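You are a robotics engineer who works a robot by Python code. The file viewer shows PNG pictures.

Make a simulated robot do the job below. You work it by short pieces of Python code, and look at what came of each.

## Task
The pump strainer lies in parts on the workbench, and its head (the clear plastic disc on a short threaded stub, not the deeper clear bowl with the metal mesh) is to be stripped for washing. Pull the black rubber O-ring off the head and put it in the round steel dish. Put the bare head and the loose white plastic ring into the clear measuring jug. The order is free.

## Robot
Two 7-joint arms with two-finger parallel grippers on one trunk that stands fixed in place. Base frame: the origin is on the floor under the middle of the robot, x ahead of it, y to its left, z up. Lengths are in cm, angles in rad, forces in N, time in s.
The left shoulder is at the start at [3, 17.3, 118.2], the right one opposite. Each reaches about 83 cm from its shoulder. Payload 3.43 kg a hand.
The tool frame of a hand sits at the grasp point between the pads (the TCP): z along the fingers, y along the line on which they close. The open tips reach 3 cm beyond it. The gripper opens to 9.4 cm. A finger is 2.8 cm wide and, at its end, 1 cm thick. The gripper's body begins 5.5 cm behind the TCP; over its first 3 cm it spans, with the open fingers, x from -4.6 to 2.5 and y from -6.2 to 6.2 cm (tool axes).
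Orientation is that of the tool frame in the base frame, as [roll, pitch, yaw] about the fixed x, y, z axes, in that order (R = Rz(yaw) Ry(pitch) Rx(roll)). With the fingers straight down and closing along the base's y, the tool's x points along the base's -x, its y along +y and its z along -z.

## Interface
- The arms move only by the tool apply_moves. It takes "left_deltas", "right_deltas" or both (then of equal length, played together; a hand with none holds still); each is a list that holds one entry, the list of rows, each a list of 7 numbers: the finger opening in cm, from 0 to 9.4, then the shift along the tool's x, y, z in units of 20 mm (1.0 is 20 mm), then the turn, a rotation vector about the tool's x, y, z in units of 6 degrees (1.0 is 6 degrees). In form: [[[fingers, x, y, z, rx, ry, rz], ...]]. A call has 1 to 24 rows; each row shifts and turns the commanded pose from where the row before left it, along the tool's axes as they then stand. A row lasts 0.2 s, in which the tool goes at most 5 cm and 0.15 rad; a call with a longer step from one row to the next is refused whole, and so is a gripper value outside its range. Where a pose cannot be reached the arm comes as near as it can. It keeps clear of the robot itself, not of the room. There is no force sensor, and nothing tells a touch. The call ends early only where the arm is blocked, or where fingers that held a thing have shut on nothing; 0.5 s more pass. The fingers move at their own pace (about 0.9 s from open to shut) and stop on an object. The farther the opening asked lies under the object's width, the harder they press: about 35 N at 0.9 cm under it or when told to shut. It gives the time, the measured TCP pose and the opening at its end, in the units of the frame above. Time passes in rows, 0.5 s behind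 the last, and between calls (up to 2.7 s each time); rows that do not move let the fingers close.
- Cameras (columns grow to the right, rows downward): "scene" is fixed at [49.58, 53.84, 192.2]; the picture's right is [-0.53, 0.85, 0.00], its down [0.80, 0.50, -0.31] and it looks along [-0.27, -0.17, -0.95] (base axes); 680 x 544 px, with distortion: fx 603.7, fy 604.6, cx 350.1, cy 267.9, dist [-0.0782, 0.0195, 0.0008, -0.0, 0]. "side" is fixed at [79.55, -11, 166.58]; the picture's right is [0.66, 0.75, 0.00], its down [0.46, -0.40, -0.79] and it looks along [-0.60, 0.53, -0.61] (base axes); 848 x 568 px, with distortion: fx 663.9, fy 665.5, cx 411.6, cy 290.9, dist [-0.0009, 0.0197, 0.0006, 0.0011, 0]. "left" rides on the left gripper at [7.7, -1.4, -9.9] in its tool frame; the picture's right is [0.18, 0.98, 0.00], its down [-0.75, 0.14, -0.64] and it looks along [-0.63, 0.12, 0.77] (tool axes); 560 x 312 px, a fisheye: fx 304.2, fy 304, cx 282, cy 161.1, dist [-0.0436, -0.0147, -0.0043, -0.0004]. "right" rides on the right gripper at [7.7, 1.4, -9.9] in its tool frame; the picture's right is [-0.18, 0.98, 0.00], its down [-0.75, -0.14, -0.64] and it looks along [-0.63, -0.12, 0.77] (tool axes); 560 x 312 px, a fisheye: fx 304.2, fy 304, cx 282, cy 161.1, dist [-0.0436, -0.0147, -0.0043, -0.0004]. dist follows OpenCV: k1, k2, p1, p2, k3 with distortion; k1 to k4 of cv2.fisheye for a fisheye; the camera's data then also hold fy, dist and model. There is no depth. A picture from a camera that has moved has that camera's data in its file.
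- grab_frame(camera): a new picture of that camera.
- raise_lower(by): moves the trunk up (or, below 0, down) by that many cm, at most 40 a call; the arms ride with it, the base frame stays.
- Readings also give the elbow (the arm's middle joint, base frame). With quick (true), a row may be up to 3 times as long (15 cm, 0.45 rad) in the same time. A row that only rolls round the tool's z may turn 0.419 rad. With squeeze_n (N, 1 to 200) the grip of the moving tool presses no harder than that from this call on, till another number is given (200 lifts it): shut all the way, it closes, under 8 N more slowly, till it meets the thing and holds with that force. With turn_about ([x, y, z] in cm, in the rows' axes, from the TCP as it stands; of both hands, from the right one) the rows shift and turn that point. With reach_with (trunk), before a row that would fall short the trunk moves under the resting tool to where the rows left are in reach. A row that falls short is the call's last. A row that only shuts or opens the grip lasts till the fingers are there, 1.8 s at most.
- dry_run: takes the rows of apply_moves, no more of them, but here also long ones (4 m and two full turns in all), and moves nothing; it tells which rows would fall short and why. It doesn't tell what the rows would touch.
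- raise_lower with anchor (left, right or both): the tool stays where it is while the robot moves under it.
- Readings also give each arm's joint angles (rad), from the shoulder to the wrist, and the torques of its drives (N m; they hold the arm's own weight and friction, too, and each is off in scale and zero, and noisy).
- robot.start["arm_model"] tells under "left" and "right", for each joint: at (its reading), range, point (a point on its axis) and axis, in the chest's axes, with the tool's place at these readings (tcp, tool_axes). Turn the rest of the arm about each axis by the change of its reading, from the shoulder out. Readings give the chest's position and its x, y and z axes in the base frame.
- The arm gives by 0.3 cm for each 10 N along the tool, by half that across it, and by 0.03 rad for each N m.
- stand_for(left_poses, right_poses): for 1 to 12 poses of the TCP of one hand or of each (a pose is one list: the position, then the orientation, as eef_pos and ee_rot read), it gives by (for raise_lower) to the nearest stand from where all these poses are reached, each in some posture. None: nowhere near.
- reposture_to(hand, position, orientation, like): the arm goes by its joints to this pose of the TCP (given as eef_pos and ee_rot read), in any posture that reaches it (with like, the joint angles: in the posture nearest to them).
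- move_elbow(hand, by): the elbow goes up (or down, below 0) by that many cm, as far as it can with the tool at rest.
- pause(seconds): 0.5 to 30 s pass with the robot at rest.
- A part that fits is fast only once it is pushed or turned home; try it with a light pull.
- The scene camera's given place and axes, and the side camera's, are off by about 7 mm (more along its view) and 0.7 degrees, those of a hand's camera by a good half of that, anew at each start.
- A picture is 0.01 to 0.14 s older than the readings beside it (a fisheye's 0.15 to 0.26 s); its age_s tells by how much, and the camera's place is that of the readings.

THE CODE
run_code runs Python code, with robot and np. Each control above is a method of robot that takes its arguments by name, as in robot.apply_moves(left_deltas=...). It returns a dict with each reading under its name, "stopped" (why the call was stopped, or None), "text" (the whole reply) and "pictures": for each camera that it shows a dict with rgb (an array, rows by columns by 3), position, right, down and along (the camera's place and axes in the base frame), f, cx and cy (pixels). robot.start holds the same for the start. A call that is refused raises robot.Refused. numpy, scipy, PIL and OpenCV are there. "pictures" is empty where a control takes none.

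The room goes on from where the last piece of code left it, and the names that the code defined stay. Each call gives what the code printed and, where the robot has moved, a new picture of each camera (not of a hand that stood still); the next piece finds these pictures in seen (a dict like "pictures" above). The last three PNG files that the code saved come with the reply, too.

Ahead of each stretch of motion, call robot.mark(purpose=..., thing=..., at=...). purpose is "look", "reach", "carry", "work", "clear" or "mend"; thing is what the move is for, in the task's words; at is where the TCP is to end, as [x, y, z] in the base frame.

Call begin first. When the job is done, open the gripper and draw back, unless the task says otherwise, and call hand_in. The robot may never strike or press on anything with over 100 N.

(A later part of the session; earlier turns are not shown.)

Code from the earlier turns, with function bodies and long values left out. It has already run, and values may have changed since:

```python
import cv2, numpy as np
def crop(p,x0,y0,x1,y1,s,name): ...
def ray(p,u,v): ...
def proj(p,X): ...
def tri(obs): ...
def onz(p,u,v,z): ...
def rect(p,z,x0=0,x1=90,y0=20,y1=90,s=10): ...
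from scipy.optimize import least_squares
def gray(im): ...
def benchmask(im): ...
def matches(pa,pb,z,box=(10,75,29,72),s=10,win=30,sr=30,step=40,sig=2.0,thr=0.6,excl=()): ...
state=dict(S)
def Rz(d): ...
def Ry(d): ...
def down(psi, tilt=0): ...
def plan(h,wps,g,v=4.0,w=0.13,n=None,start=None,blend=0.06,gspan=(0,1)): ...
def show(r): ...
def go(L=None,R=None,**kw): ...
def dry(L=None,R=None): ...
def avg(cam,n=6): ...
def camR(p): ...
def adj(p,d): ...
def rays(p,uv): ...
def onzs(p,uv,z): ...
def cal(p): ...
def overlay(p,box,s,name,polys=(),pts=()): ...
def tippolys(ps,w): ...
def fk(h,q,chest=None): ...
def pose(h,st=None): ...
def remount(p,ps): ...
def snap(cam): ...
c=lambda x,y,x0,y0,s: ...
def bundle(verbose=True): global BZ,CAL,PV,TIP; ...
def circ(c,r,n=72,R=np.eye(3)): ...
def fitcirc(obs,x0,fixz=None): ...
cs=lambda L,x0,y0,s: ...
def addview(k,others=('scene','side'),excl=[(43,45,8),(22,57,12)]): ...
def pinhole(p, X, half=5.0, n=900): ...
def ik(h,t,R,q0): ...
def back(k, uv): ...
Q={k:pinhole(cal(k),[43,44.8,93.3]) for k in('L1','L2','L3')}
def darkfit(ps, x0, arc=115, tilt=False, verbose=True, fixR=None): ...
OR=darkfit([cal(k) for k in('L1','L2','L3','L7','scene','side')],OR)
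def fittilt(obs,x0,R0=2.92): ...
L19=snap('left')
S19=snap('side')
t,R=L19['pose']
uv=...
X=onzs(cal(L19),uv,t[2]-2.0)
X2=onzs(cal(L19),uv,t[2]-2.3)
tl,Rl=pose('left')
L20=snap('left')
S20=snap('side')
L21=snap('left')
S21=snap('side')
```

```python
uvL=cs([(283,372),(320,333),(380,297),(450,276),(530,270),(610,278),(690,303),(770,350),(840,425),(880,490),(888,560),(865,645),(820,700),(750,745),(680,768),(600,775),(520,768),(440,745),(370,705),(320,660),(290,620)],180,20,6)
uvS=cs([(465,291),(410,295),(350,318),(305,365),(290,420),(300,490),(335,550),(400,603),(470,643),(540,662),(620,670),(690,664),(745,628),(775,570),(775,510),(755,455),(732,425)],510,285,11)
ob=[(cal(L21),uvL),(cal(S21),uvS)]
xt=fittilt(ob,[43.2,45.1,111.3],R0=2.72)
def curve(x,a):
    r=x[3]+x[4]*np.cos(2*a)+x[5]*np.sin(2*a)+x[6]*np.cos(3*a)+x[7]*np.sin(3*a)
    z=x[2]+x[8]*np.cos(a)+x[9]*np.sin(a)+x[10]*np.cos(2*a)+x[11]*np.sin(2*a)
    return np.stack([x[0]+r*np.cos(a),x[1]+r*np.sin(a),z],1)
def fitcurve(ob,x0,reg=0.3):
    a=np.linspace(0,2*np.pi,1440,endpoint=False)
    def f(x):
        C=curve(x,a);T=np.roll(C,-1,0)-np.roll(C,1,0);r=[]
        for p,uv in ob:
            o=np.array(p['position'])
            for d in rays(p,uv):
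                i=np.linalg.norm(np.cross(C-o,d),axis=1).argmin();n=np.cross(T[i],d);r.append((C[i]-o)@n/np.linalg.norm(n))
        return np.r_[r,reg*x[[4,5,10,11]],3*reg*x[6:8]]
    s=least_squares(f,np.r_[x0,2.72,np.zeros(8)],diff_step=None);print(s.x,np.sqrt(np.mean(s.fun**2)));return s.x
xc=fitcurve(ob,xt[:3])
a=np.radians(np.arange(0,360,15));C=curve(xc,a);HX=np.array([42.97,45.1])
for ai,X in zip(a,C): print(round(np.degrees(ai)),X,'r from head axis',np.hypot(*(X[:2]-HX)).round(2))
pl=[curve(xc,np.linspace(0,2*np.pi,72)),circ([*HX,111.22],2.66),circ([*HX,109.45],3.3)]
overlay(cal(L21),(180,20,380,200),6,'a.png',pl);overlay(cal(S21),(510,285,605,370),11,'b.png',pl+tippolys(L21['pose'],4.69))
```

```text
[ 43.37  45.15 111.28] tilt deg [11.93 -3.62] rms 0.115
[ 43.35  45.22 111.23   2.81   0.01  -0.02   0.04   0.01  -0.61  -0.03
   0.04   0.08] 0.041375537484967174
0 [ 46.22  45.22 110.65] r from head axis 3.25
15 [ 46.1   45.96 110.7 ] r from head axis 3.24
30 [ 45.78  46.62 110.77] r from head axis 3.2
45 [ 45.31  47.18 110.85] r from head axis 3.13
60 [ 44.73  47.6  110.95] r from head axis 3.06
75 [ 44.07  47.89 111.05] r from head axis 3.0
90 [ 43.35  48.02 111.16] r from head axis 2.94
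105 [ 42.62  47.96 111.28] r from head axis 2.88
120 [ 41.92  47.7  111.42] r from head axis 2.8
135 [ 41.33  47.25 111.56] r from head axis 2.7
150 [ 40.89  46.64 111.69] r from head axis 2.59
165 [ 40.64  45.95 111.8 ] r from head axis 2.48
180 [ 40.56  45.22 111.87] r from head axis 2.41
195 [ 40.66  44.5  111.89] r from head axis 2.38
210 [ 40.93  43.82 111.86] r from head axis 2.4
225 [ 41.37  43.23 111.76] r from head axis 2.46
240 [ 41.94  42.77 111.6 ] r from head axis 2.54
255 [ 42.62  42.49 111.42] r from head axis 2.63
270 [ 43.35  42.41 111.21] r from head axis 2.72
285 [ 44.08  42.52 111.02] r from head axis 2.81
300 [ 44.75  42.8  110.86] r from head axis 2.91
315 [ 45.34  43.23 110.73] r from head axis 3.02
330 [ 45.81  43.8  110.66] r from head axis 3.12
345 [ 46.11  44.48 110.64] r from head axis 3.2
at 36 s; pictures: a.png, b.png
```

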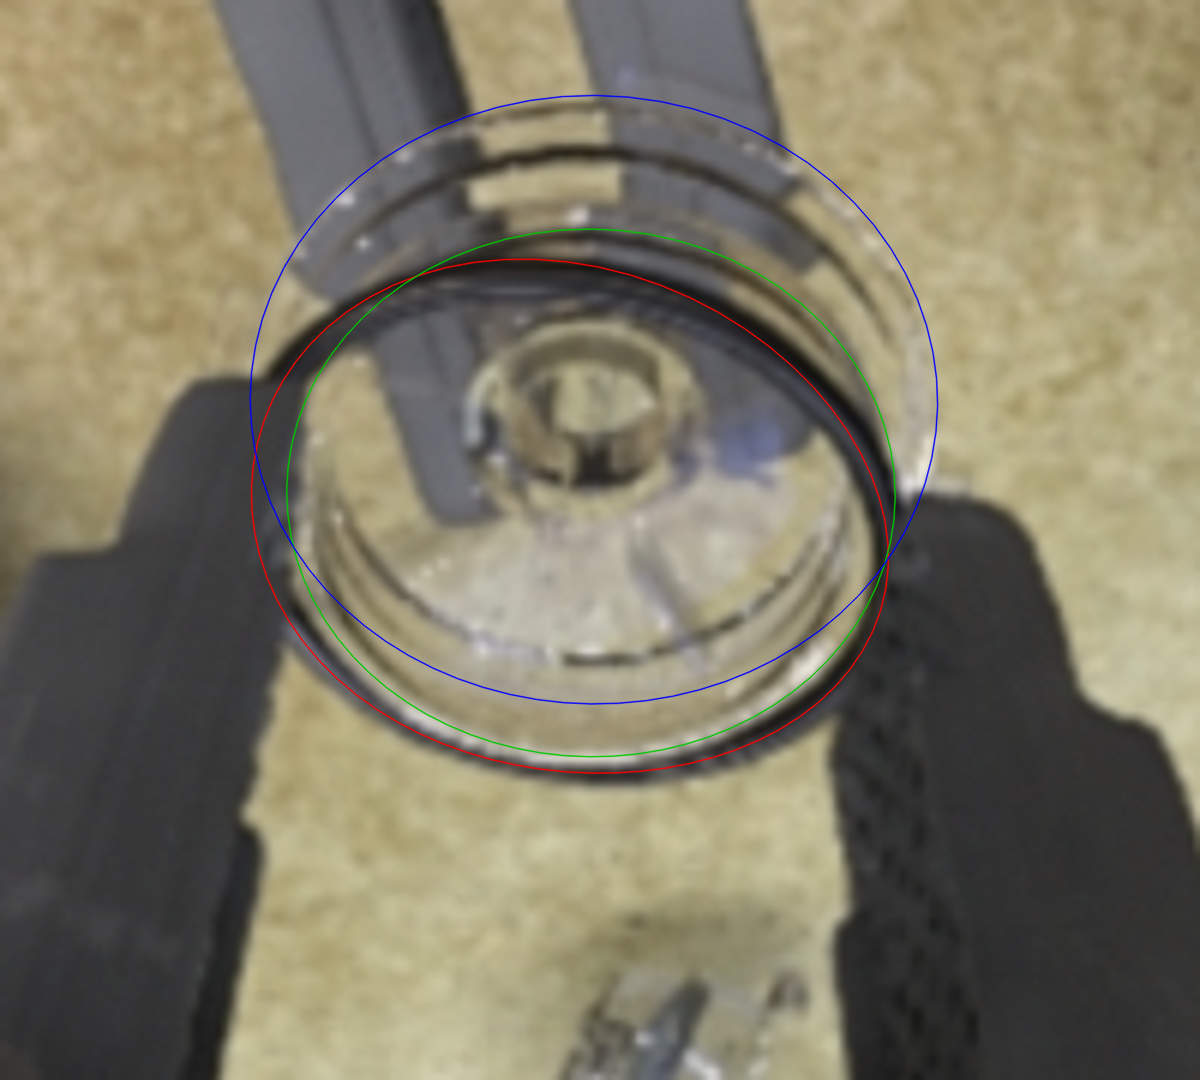

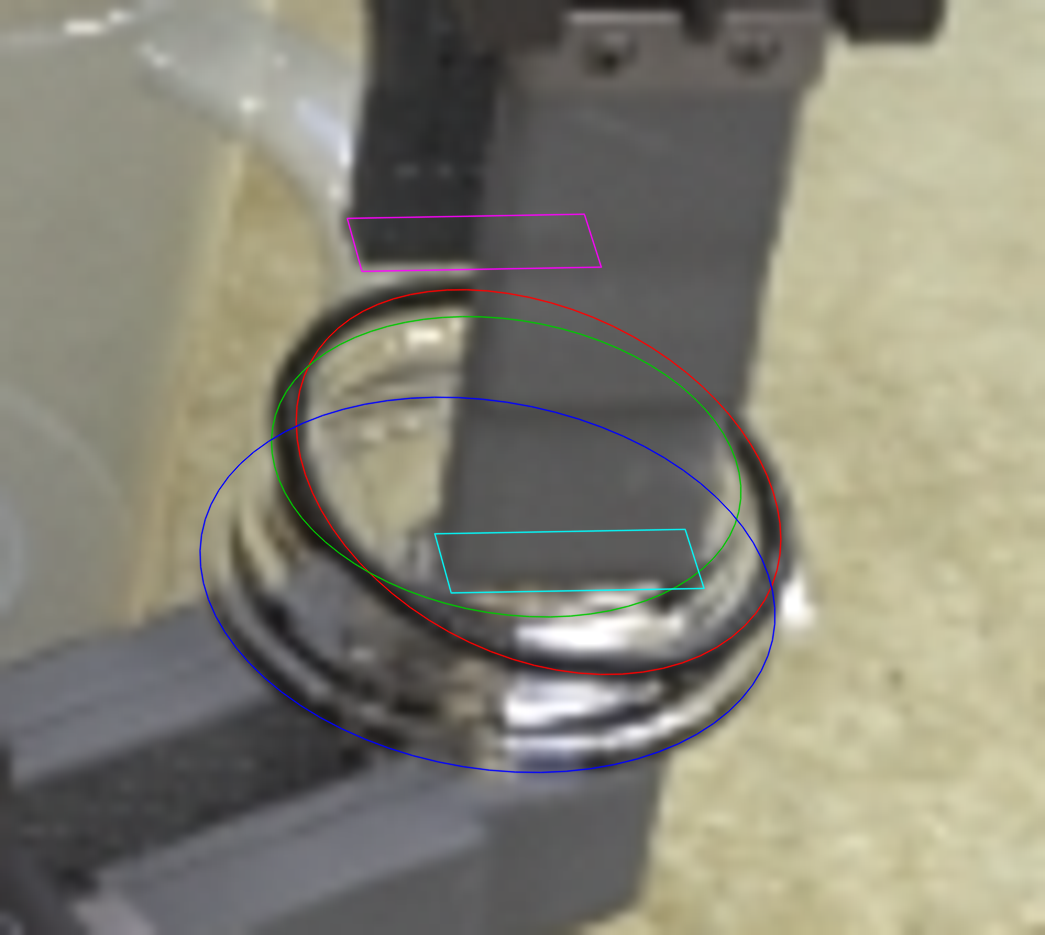

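```python
tl,Rl=pose('left');Rp=down(92);gp=np.array([40.66,45.12,114.2])
robot.mark(purpose='mend',thing='black rubber O-ring',at=[float(a) for a in gp])
go(plan('left',[(tl+[-0.4,0,0.55],down(56)),([gp[0],gp[1],115.7],Rp)],(4.7,2.1),v=1.5,gspan=(0,0.7)),squeeze_n=10);print(pose('left')[0],pose('right')[0])
L22=snap('left');S22=snap('side')
overlay(cal(L22),(140,10,360,190),6,'a.png',pl);overlay(cal(S22),(510,285,605,370),11,'b.png',pl+tippolys(L22['pose'],state['left_width']))
```

```text
left [40.46, 45.05, 115.81] [-3.139, -0.001, -1.536] w 2.29 q [ 0.31  0.3  -0.23  1.51 -0.25  1.17  1.16] tq [ -2.39 -12.24   1.76  -4.56  -0.03  -0.09  -0.08] elb [15.24, 31.69, 144.57]
right [42.53, 43.6, 106.73] [1.484, 1.567, 2.79] w 1.94 q [-0.84  1.45 -0.07  1.23 -0.61 -0.88  0.24] tq [ -4.51 -30.37   2.31  -5.96   0.52  -0.95  -0.07] elb [25.23, 5.32, 126.31]
t 38.1 stopped None chest [0.11, 0.05, 118.15]
[ 40.64  45.17 115.72] [ 42.57  43.7  106.72]
at 38 s; pictures: scene, left, side, a.png, b.png
```

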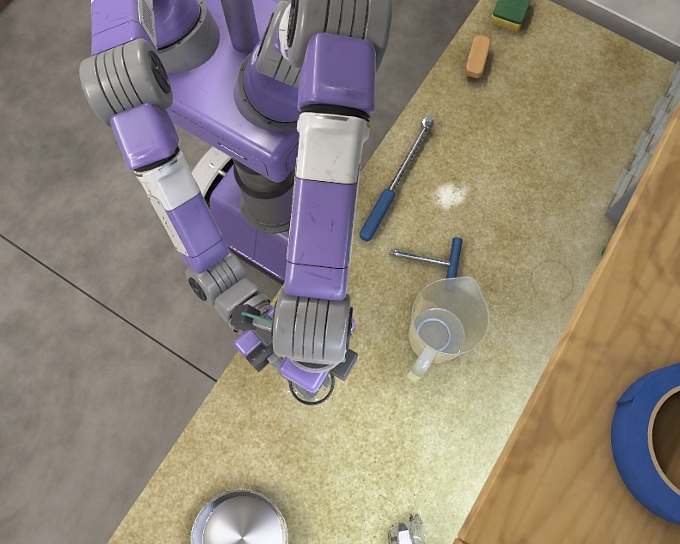

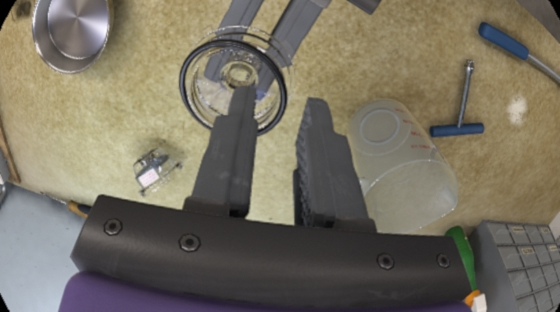

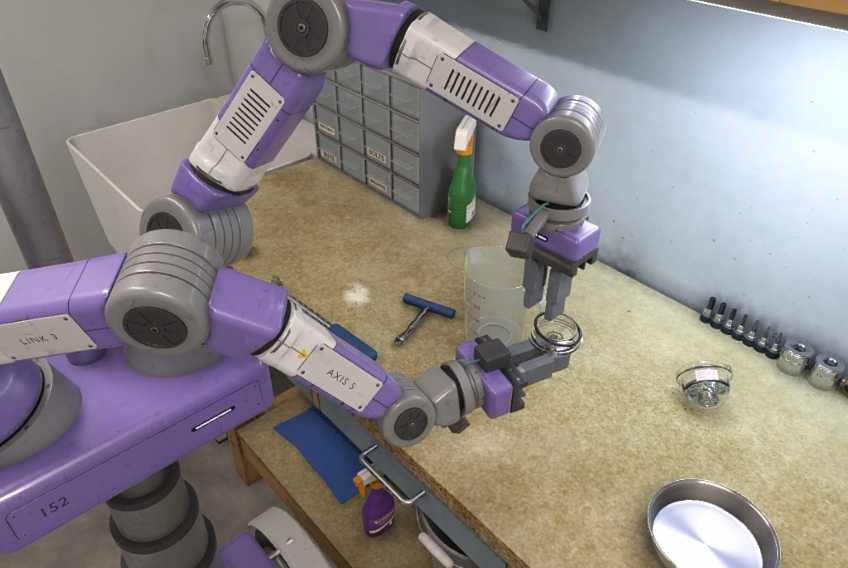

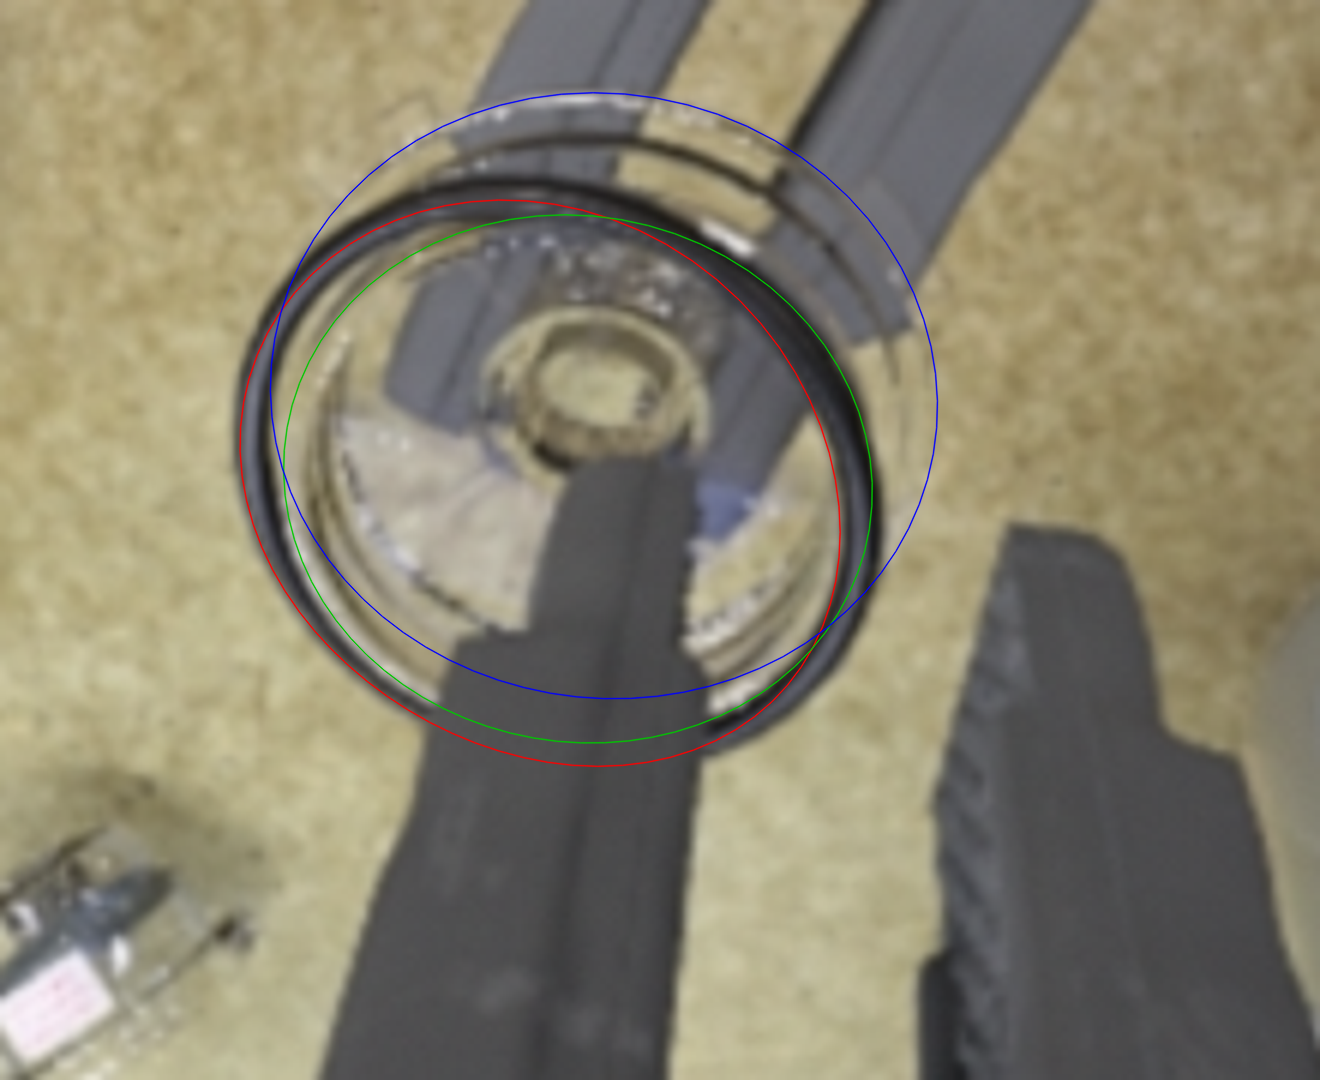

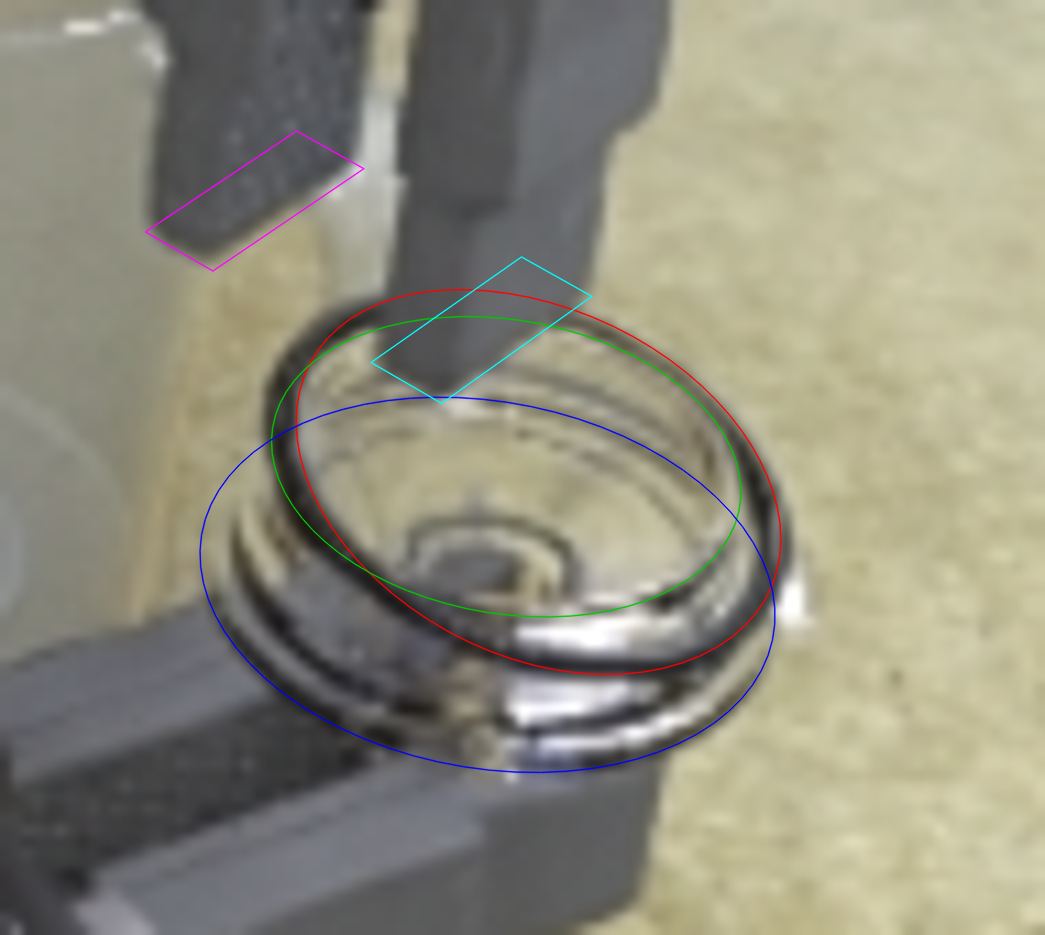

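```python
L23=snap('left');S23=snap('side');C23=snap('scene')
crop(L23,165,15,305,150,9,'a.png');crop(S23,520,300,595,365,14,'b.png');crop(C23,280,360,345,415,14,'c.png')
```

```text
at 38 s; pictures: a.png, b.png, c.png
```

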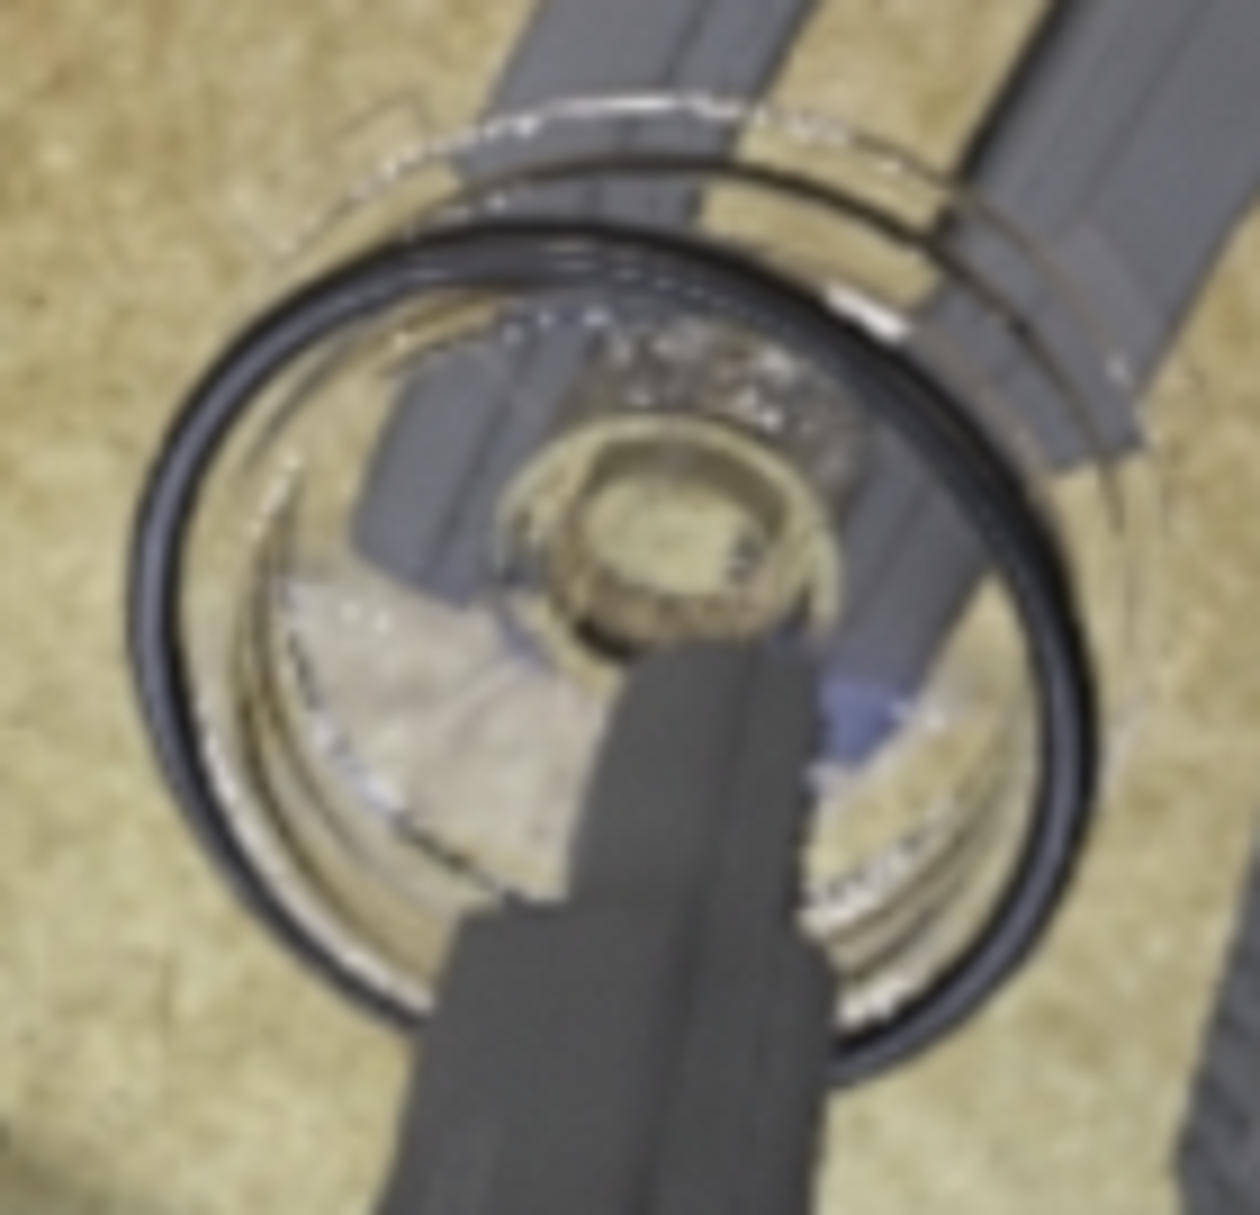

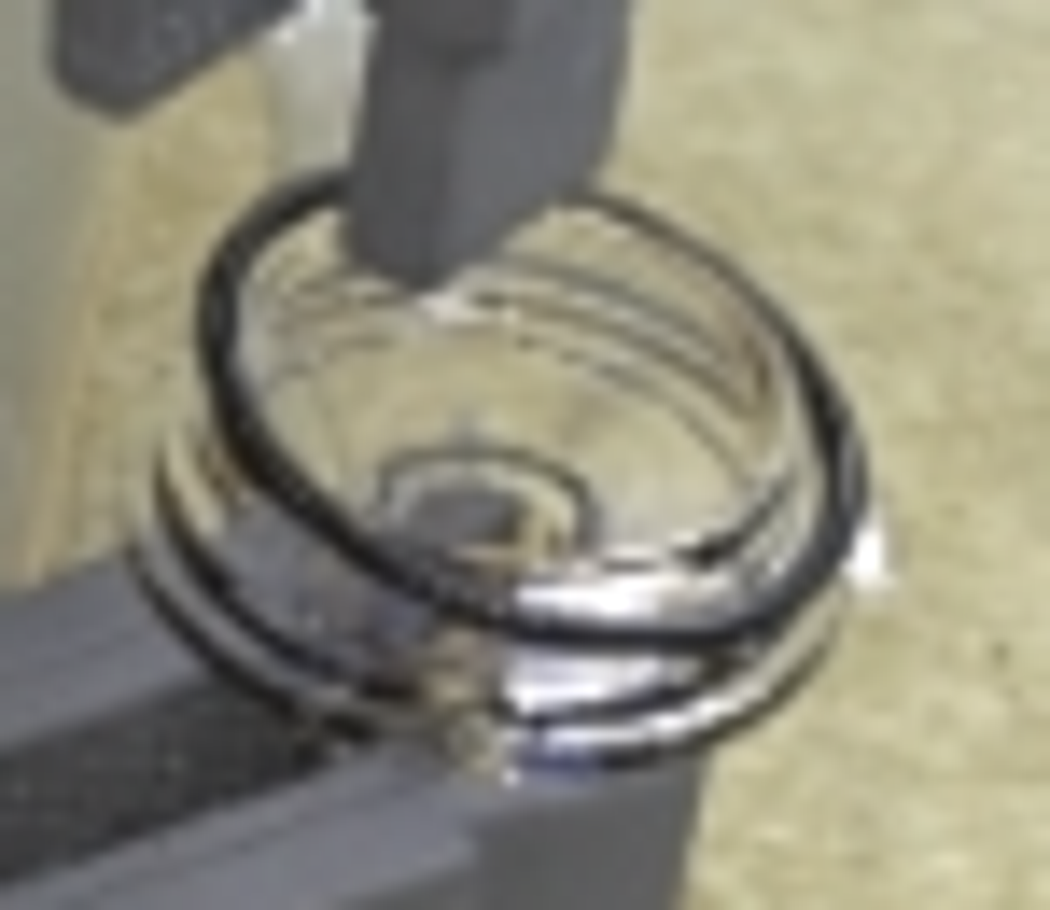

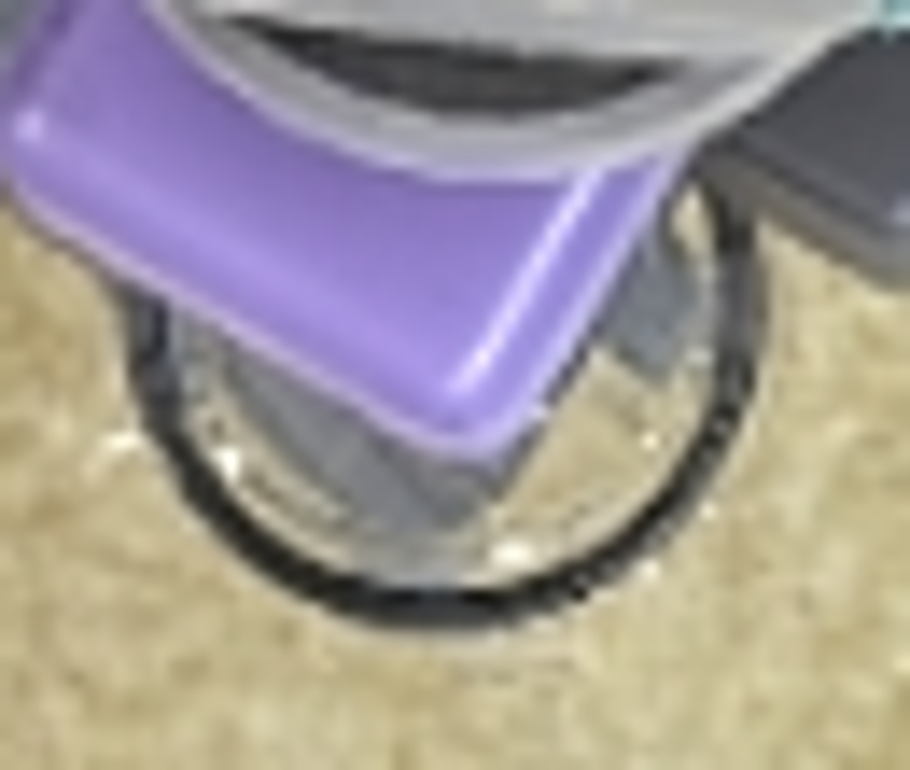

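```python
def shifted(p,d):
    q=dict(p);q['position']=np.array(p['position'])+d;return q
# head reference from the hand camera: flange outline + shoulder's dark line
flL=cs([(285,250),(370,180),(480,122),(620,97),(760,108),(880,145),(980,205),(1080,305),(1150,440)],165,15,9)
flS=cs([(130,550),(180,630),(260,700),(350,745),(560,775),(680,757),(770,705),(835,615)],520,300,14)
xf=fitcirc([(cal(L23),flL),(cal(S23),flS),(cal(L21),cs([(295,250),(350,190),(430,140),(520,112),(600,105),(700,120),(790,162),(870,235),(920,340)],180,20,6))],[43,45,109.4,3.3])
uvL=cs([(415,1018),(330,965),(245,875),(180,750),(152,620),(170,500),(230,390),(320,305),(430,260),(560,245),(680,262),(800,315),(900,390),(990,495),(1050,610),(1070,740),(1050,860),(990,960),(910,1035),(840,1065)],165,15,9)
uvS=cs([(335,188),(280,213),(230,265),(217,330),(230,410),(270,475),(350,545),(440,598),(540,630),(650,640),(750,625),(815,575),(847,490),(830,410),(785,335),(720,260),(650,213),(580,190)],520,300,14)
uvC=cs([(145,320),(160,420),(215,515),(310,585),(430,610),(550,590),(655,515),(720,415),(742,310),(728,210)],280,360,14)
xc=fitcurve([(cal(L23),uvL),(cal(S23),uvS),(cal(C23),uvC)],[43.2,45.1,111.2],reg=0.15)
C=curve(xc,a)
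for ai,X in zip(a,C): print(round(np.degrees(ai)),X,'r from head axis',np.hypot(*(X[:2]-xf[:2])).round(2))
pl=[curve(xc,np.linspace(0,2*np.pi,72)),circ([*xf[:2],111.22],2.66),circ(xf[:3],xf[3])]
overlay(cal(L23),(165,15,305,150),9,'a.png',pl);overlay(cal(S23),(520,300,595,365),14,'b.png',pl);overlay(cal(C23),(280,360,345,415),14,'c.png',pl)
FL=fitcirc([(Q['L3'],[(165,460),(195,535),(270,595),(350,625),(560,630),(660,597),(745,530),(768,450)]),(Q['L2'],[(165,465),(200,550),(300,638),(380,660),(560,655),(660,615),(735,540)]),(cal('L7'),cs([(585,152),(690,92),(775,80),(945,133),(990,175),(1022,215)],120,10,5))],[43,44.8,92.5,3.3]);print(OR)
```

```text
[ 43.03  45.08 109.41   3.24] rms 0.025
[ 43.27  45.16 111.12   2.87   0.03  -0.03  -0.01   0.    -0.49  -0.07
  -0.06  -0.06] 0.028989868959008312
0 [ 46.15  45.16 110.57] r from head axis 3.13
15 [ 46.04  45.9  110.55] r from head axis 3.13
30 [ 45.75  46.59 110.58] r from head axis 3.11
45 [ 45.28  47.17 110.66] r from head axis 3.08
60 [ 44.69  47.62 110.79] r from head axis 3.03
75 [ 44.    47.89 110.94] r from head axis 2.97
90 [ 43.27  47.99 111.1 ] r from head axis 2.91
105 [ 42.53  47.9  111.26] r from head axis 2.86
120 [ 41.84  47.63 111.39] r from head axis 2.81
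135 [ 41.23  47.2  111.48] r from head axis 2.78
150 [ 40.75  46.61 111.54] r from head axis 2.74
165 [ 40.45  45.91 111.56] r from head axis 2.71
180 [ 40.36  45.16 111.56] r from head axis 2.67
195 [ 40.48  44.41 111.53] r from head axis 2.64
210 [ 40.79  43.73 111.5 ] r from head axis 2.61
225 [ 41.27  43.15 111.46] r from head axis 2.61
240 [ 41.86  42.72 111.4 ] r from head axis 2.64
255 [ 42.54  42.43 111.34] r from head axis 2.7
270 [ 43.27  42.32 111.25] r from head axis 2.78
285 [ 44.01  42.39 111.14] r from head axis 2.87
300 [ 44.71  42.66 111.02] r from head axis 2.95
315 [ 45.32  43.1  110.89] r from head axis 3.03
330 [ 45.78  43.7  110.76] r from head axis 3.08
345 [ 46.07  44.41 110.65] r from head axis 3.11
[43.08 45.03 93.4   3.29] rms 0.03
[43.11 44.95 94.56  2.92]
at 38 s; pictures: a.png, b.png, c.png
```

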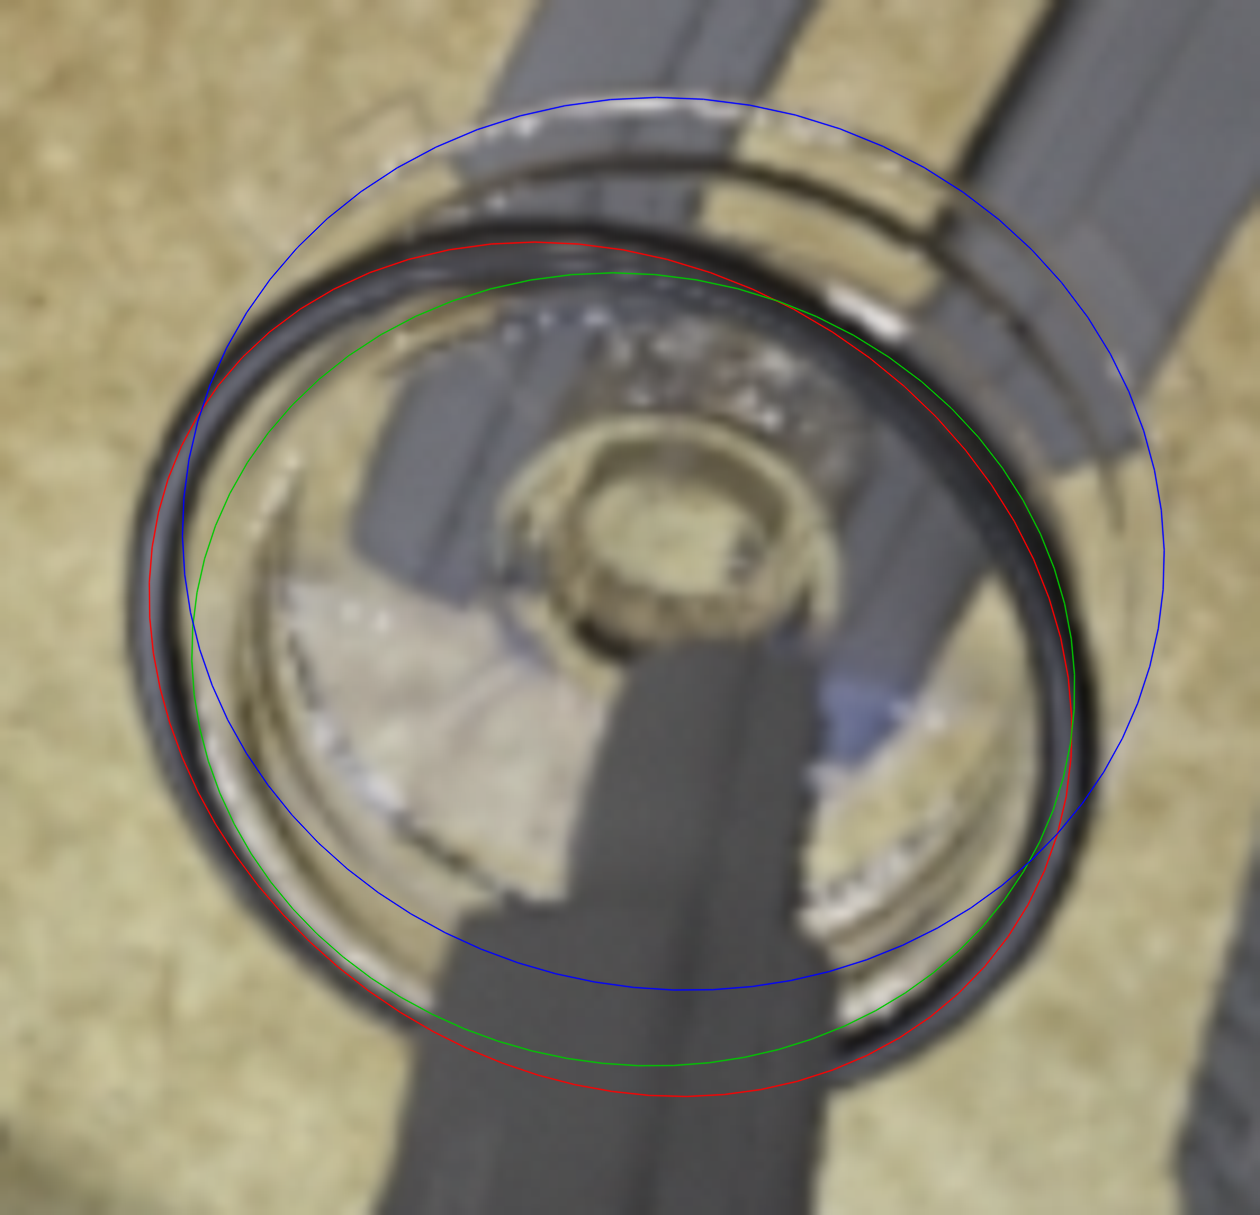

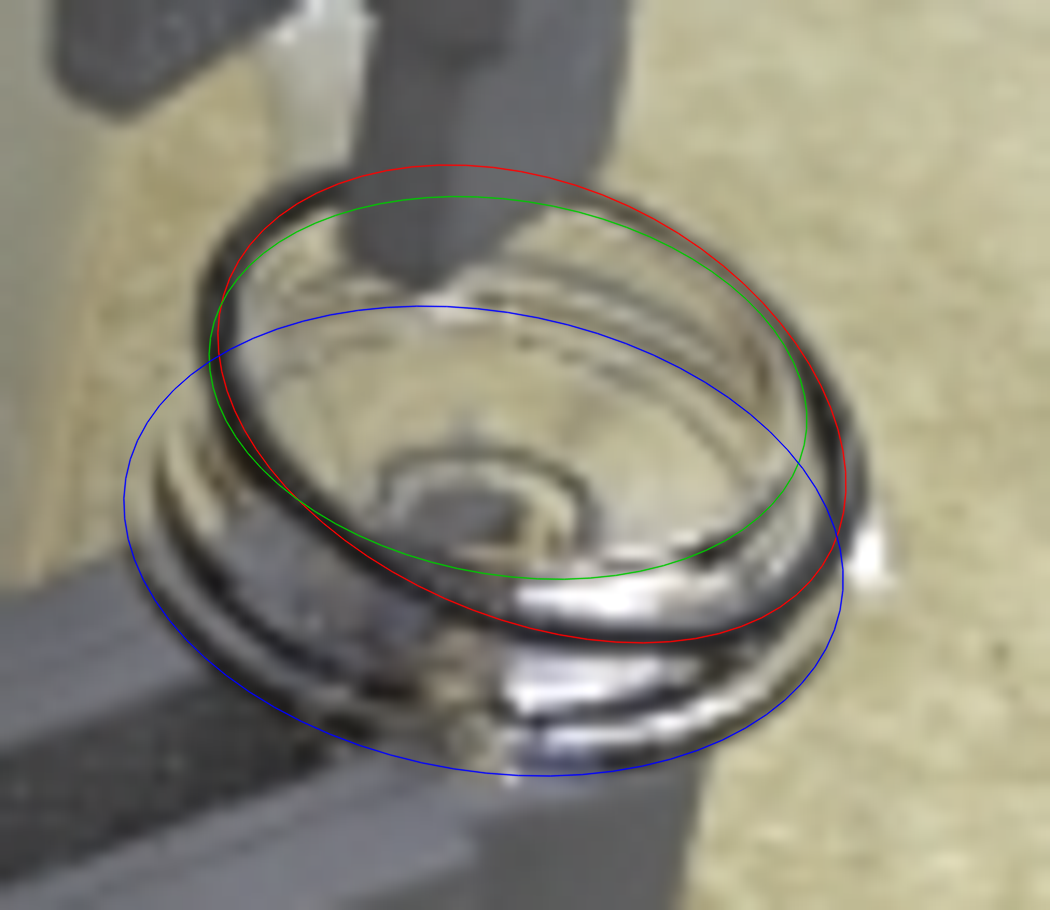

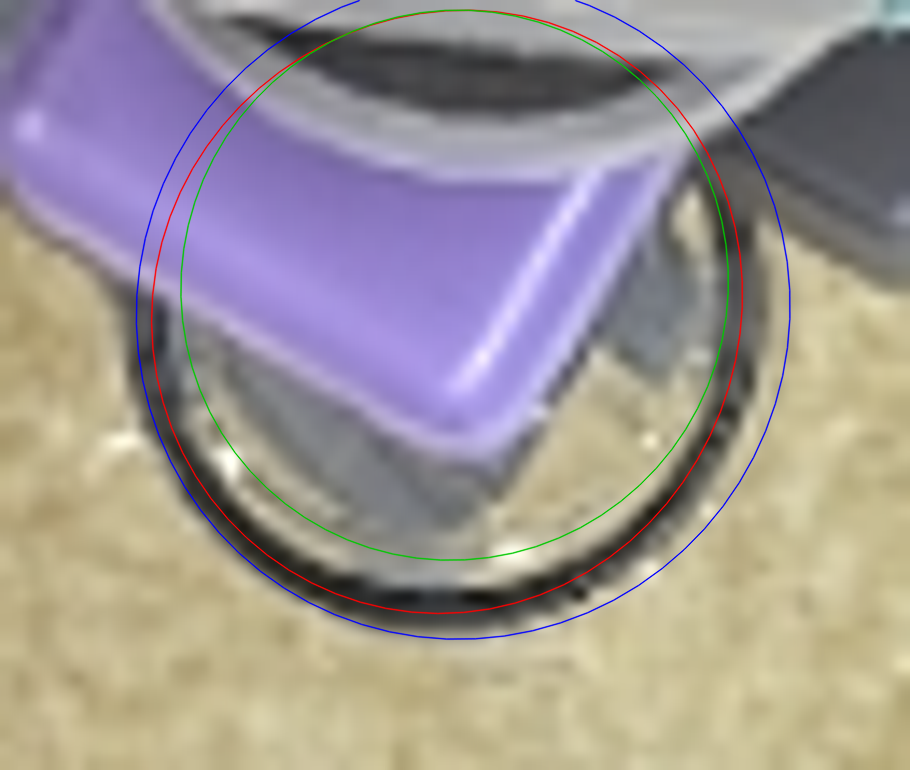

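```python
tl,Rl=pose('left');gp=np.array([40.85,45.1,114.24])
robot.mark(purpose='mend',thing='black rubber O-ring',at=[float(a) for a in gp])
go(plan('left',[(gp,Rp)],2.1,v=0.5));print(pose('left')[0],pose('right')[0])
L24=snap('left');S24=snap('side')
overlay(cal(L24),(165,15,345,160),7,'a.png',pl);overlay(cal(S24),(515,295,595,365),13,'b.png',pl+tippolys(L24['pose'],state['left_width']))
```

```text
left [40.8, 45.04, 114.19] [-3.138, -0.001, -1.537] w 1.99 q [ 0.31  0.32 -0.24  1.53 -0.25  1.13  1.16] tq [ -2.59 -11.67   1.82  -4.51   0.01  -0.08  -0.08] elb [15.28, 32.13, 144.18]
right [42.53, 43.6, 106.73] [1.477, 1.567, 2.784] w 1.94 q [-0.84  1.45 -0.07  1.23 -0.61 -0.88  0.24] tq [ -4.46 -30.02   2.6   -6.11   0.48  -0.9   -0.04] elb [25.23, 5.32, 126.31]
t 39.4 stopped None chest [0.11, 0.05, 118.15]
[ 40.91  45.03 114.11] [ 42.57  43.7  106.72]
at 39 s; pictures: scene, left, side, a.png, b.png
```

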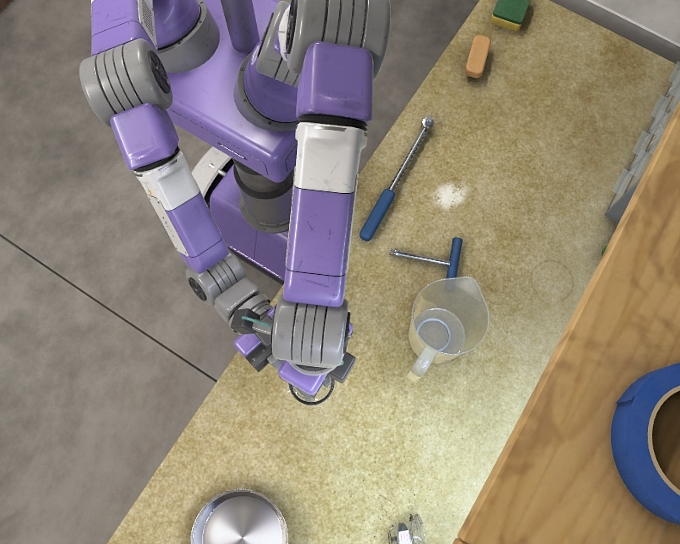

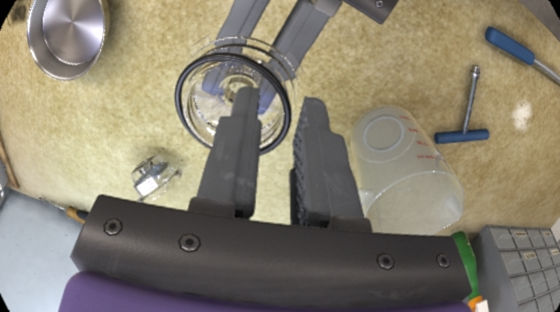

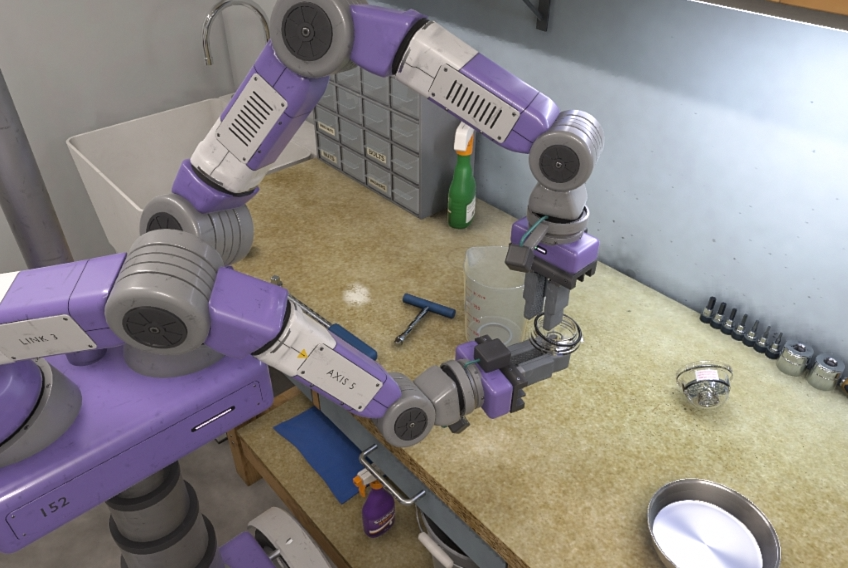

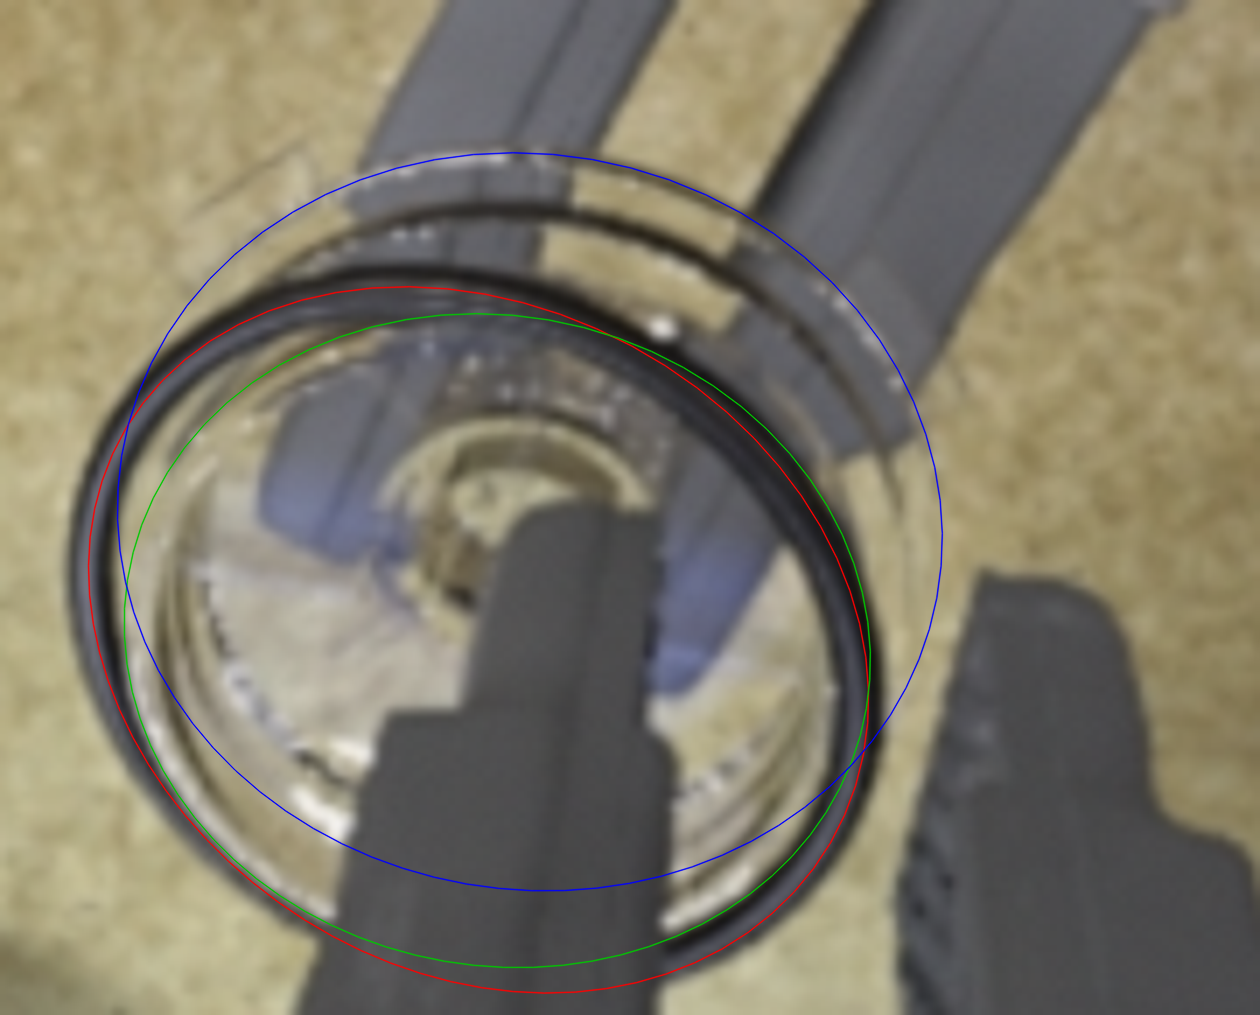

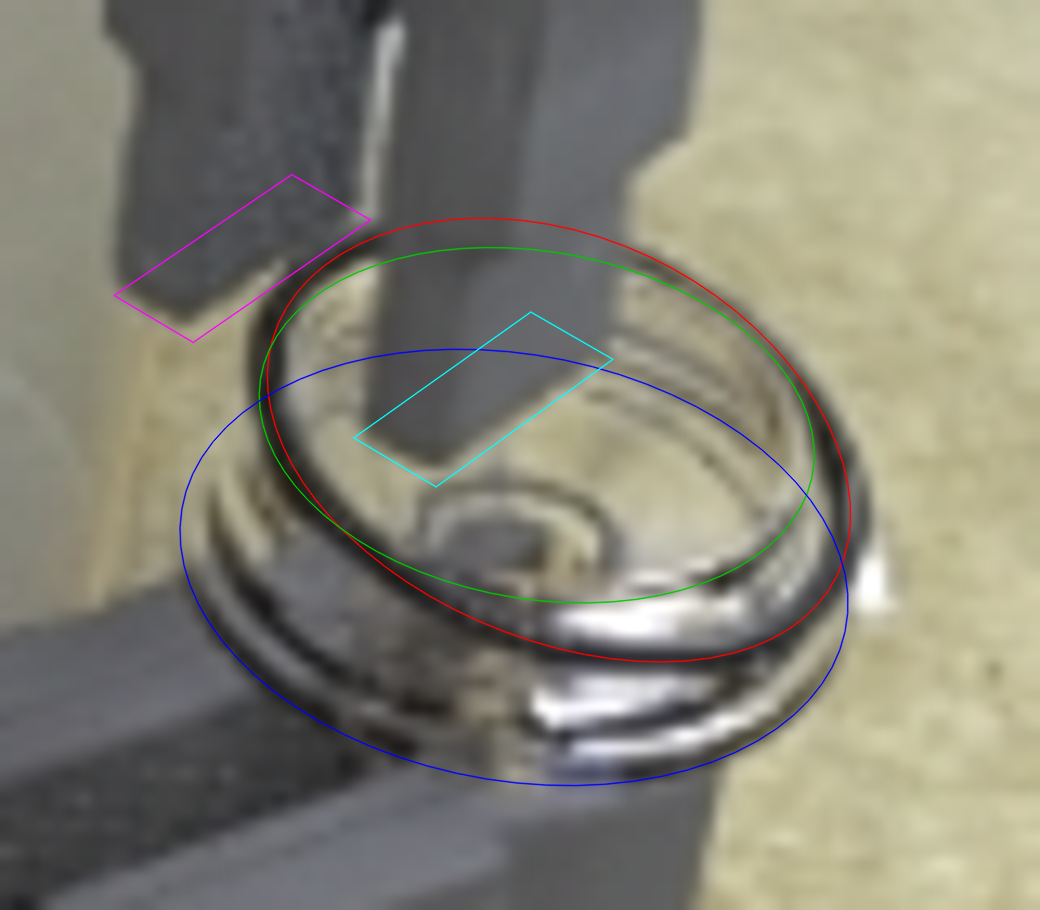

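```python
go([[0,0,0,0,0,0,0]],squeeze_n=10);print(pose('left')[0],pose('right')[0])
L25=snap('left');S25=snap('side')
crop(L25,160,15,345,170,7,'a.png');crop(S25,515,295,595,365,13,'b.png')
```

```text
left [40.78, 45.08, 114.24] [3.139, 0.004, -1.536] w 0.74 q [ 0.31  0.32 -0.24  1.53 -0.26  1.13  1.17] tq [ -3.38 -11.7    2.06  -4.18   0.12  -0.11  -0.01] elb [15.51, 31.89, 144.3]
right [42.55, 43.57, 106.71] [1.487, 1.564, 2.792] w 1.94 q [-0.84  1.45 -0.07  1.24 -0.61 -0.88  0.24] tq [ -4.96 -30.25   3.05  -6.     0.14  -1.02  -0.07] elb [25.23, 5.32, 126.31]
t 40.8 stopped None chest [0.11, 0.05, 118.15]
[ 40.89  45.03 114.19] [ 42.67  43.59 106.62]
at 41 s; pictures: scene, left, side, a.png, b.png
```

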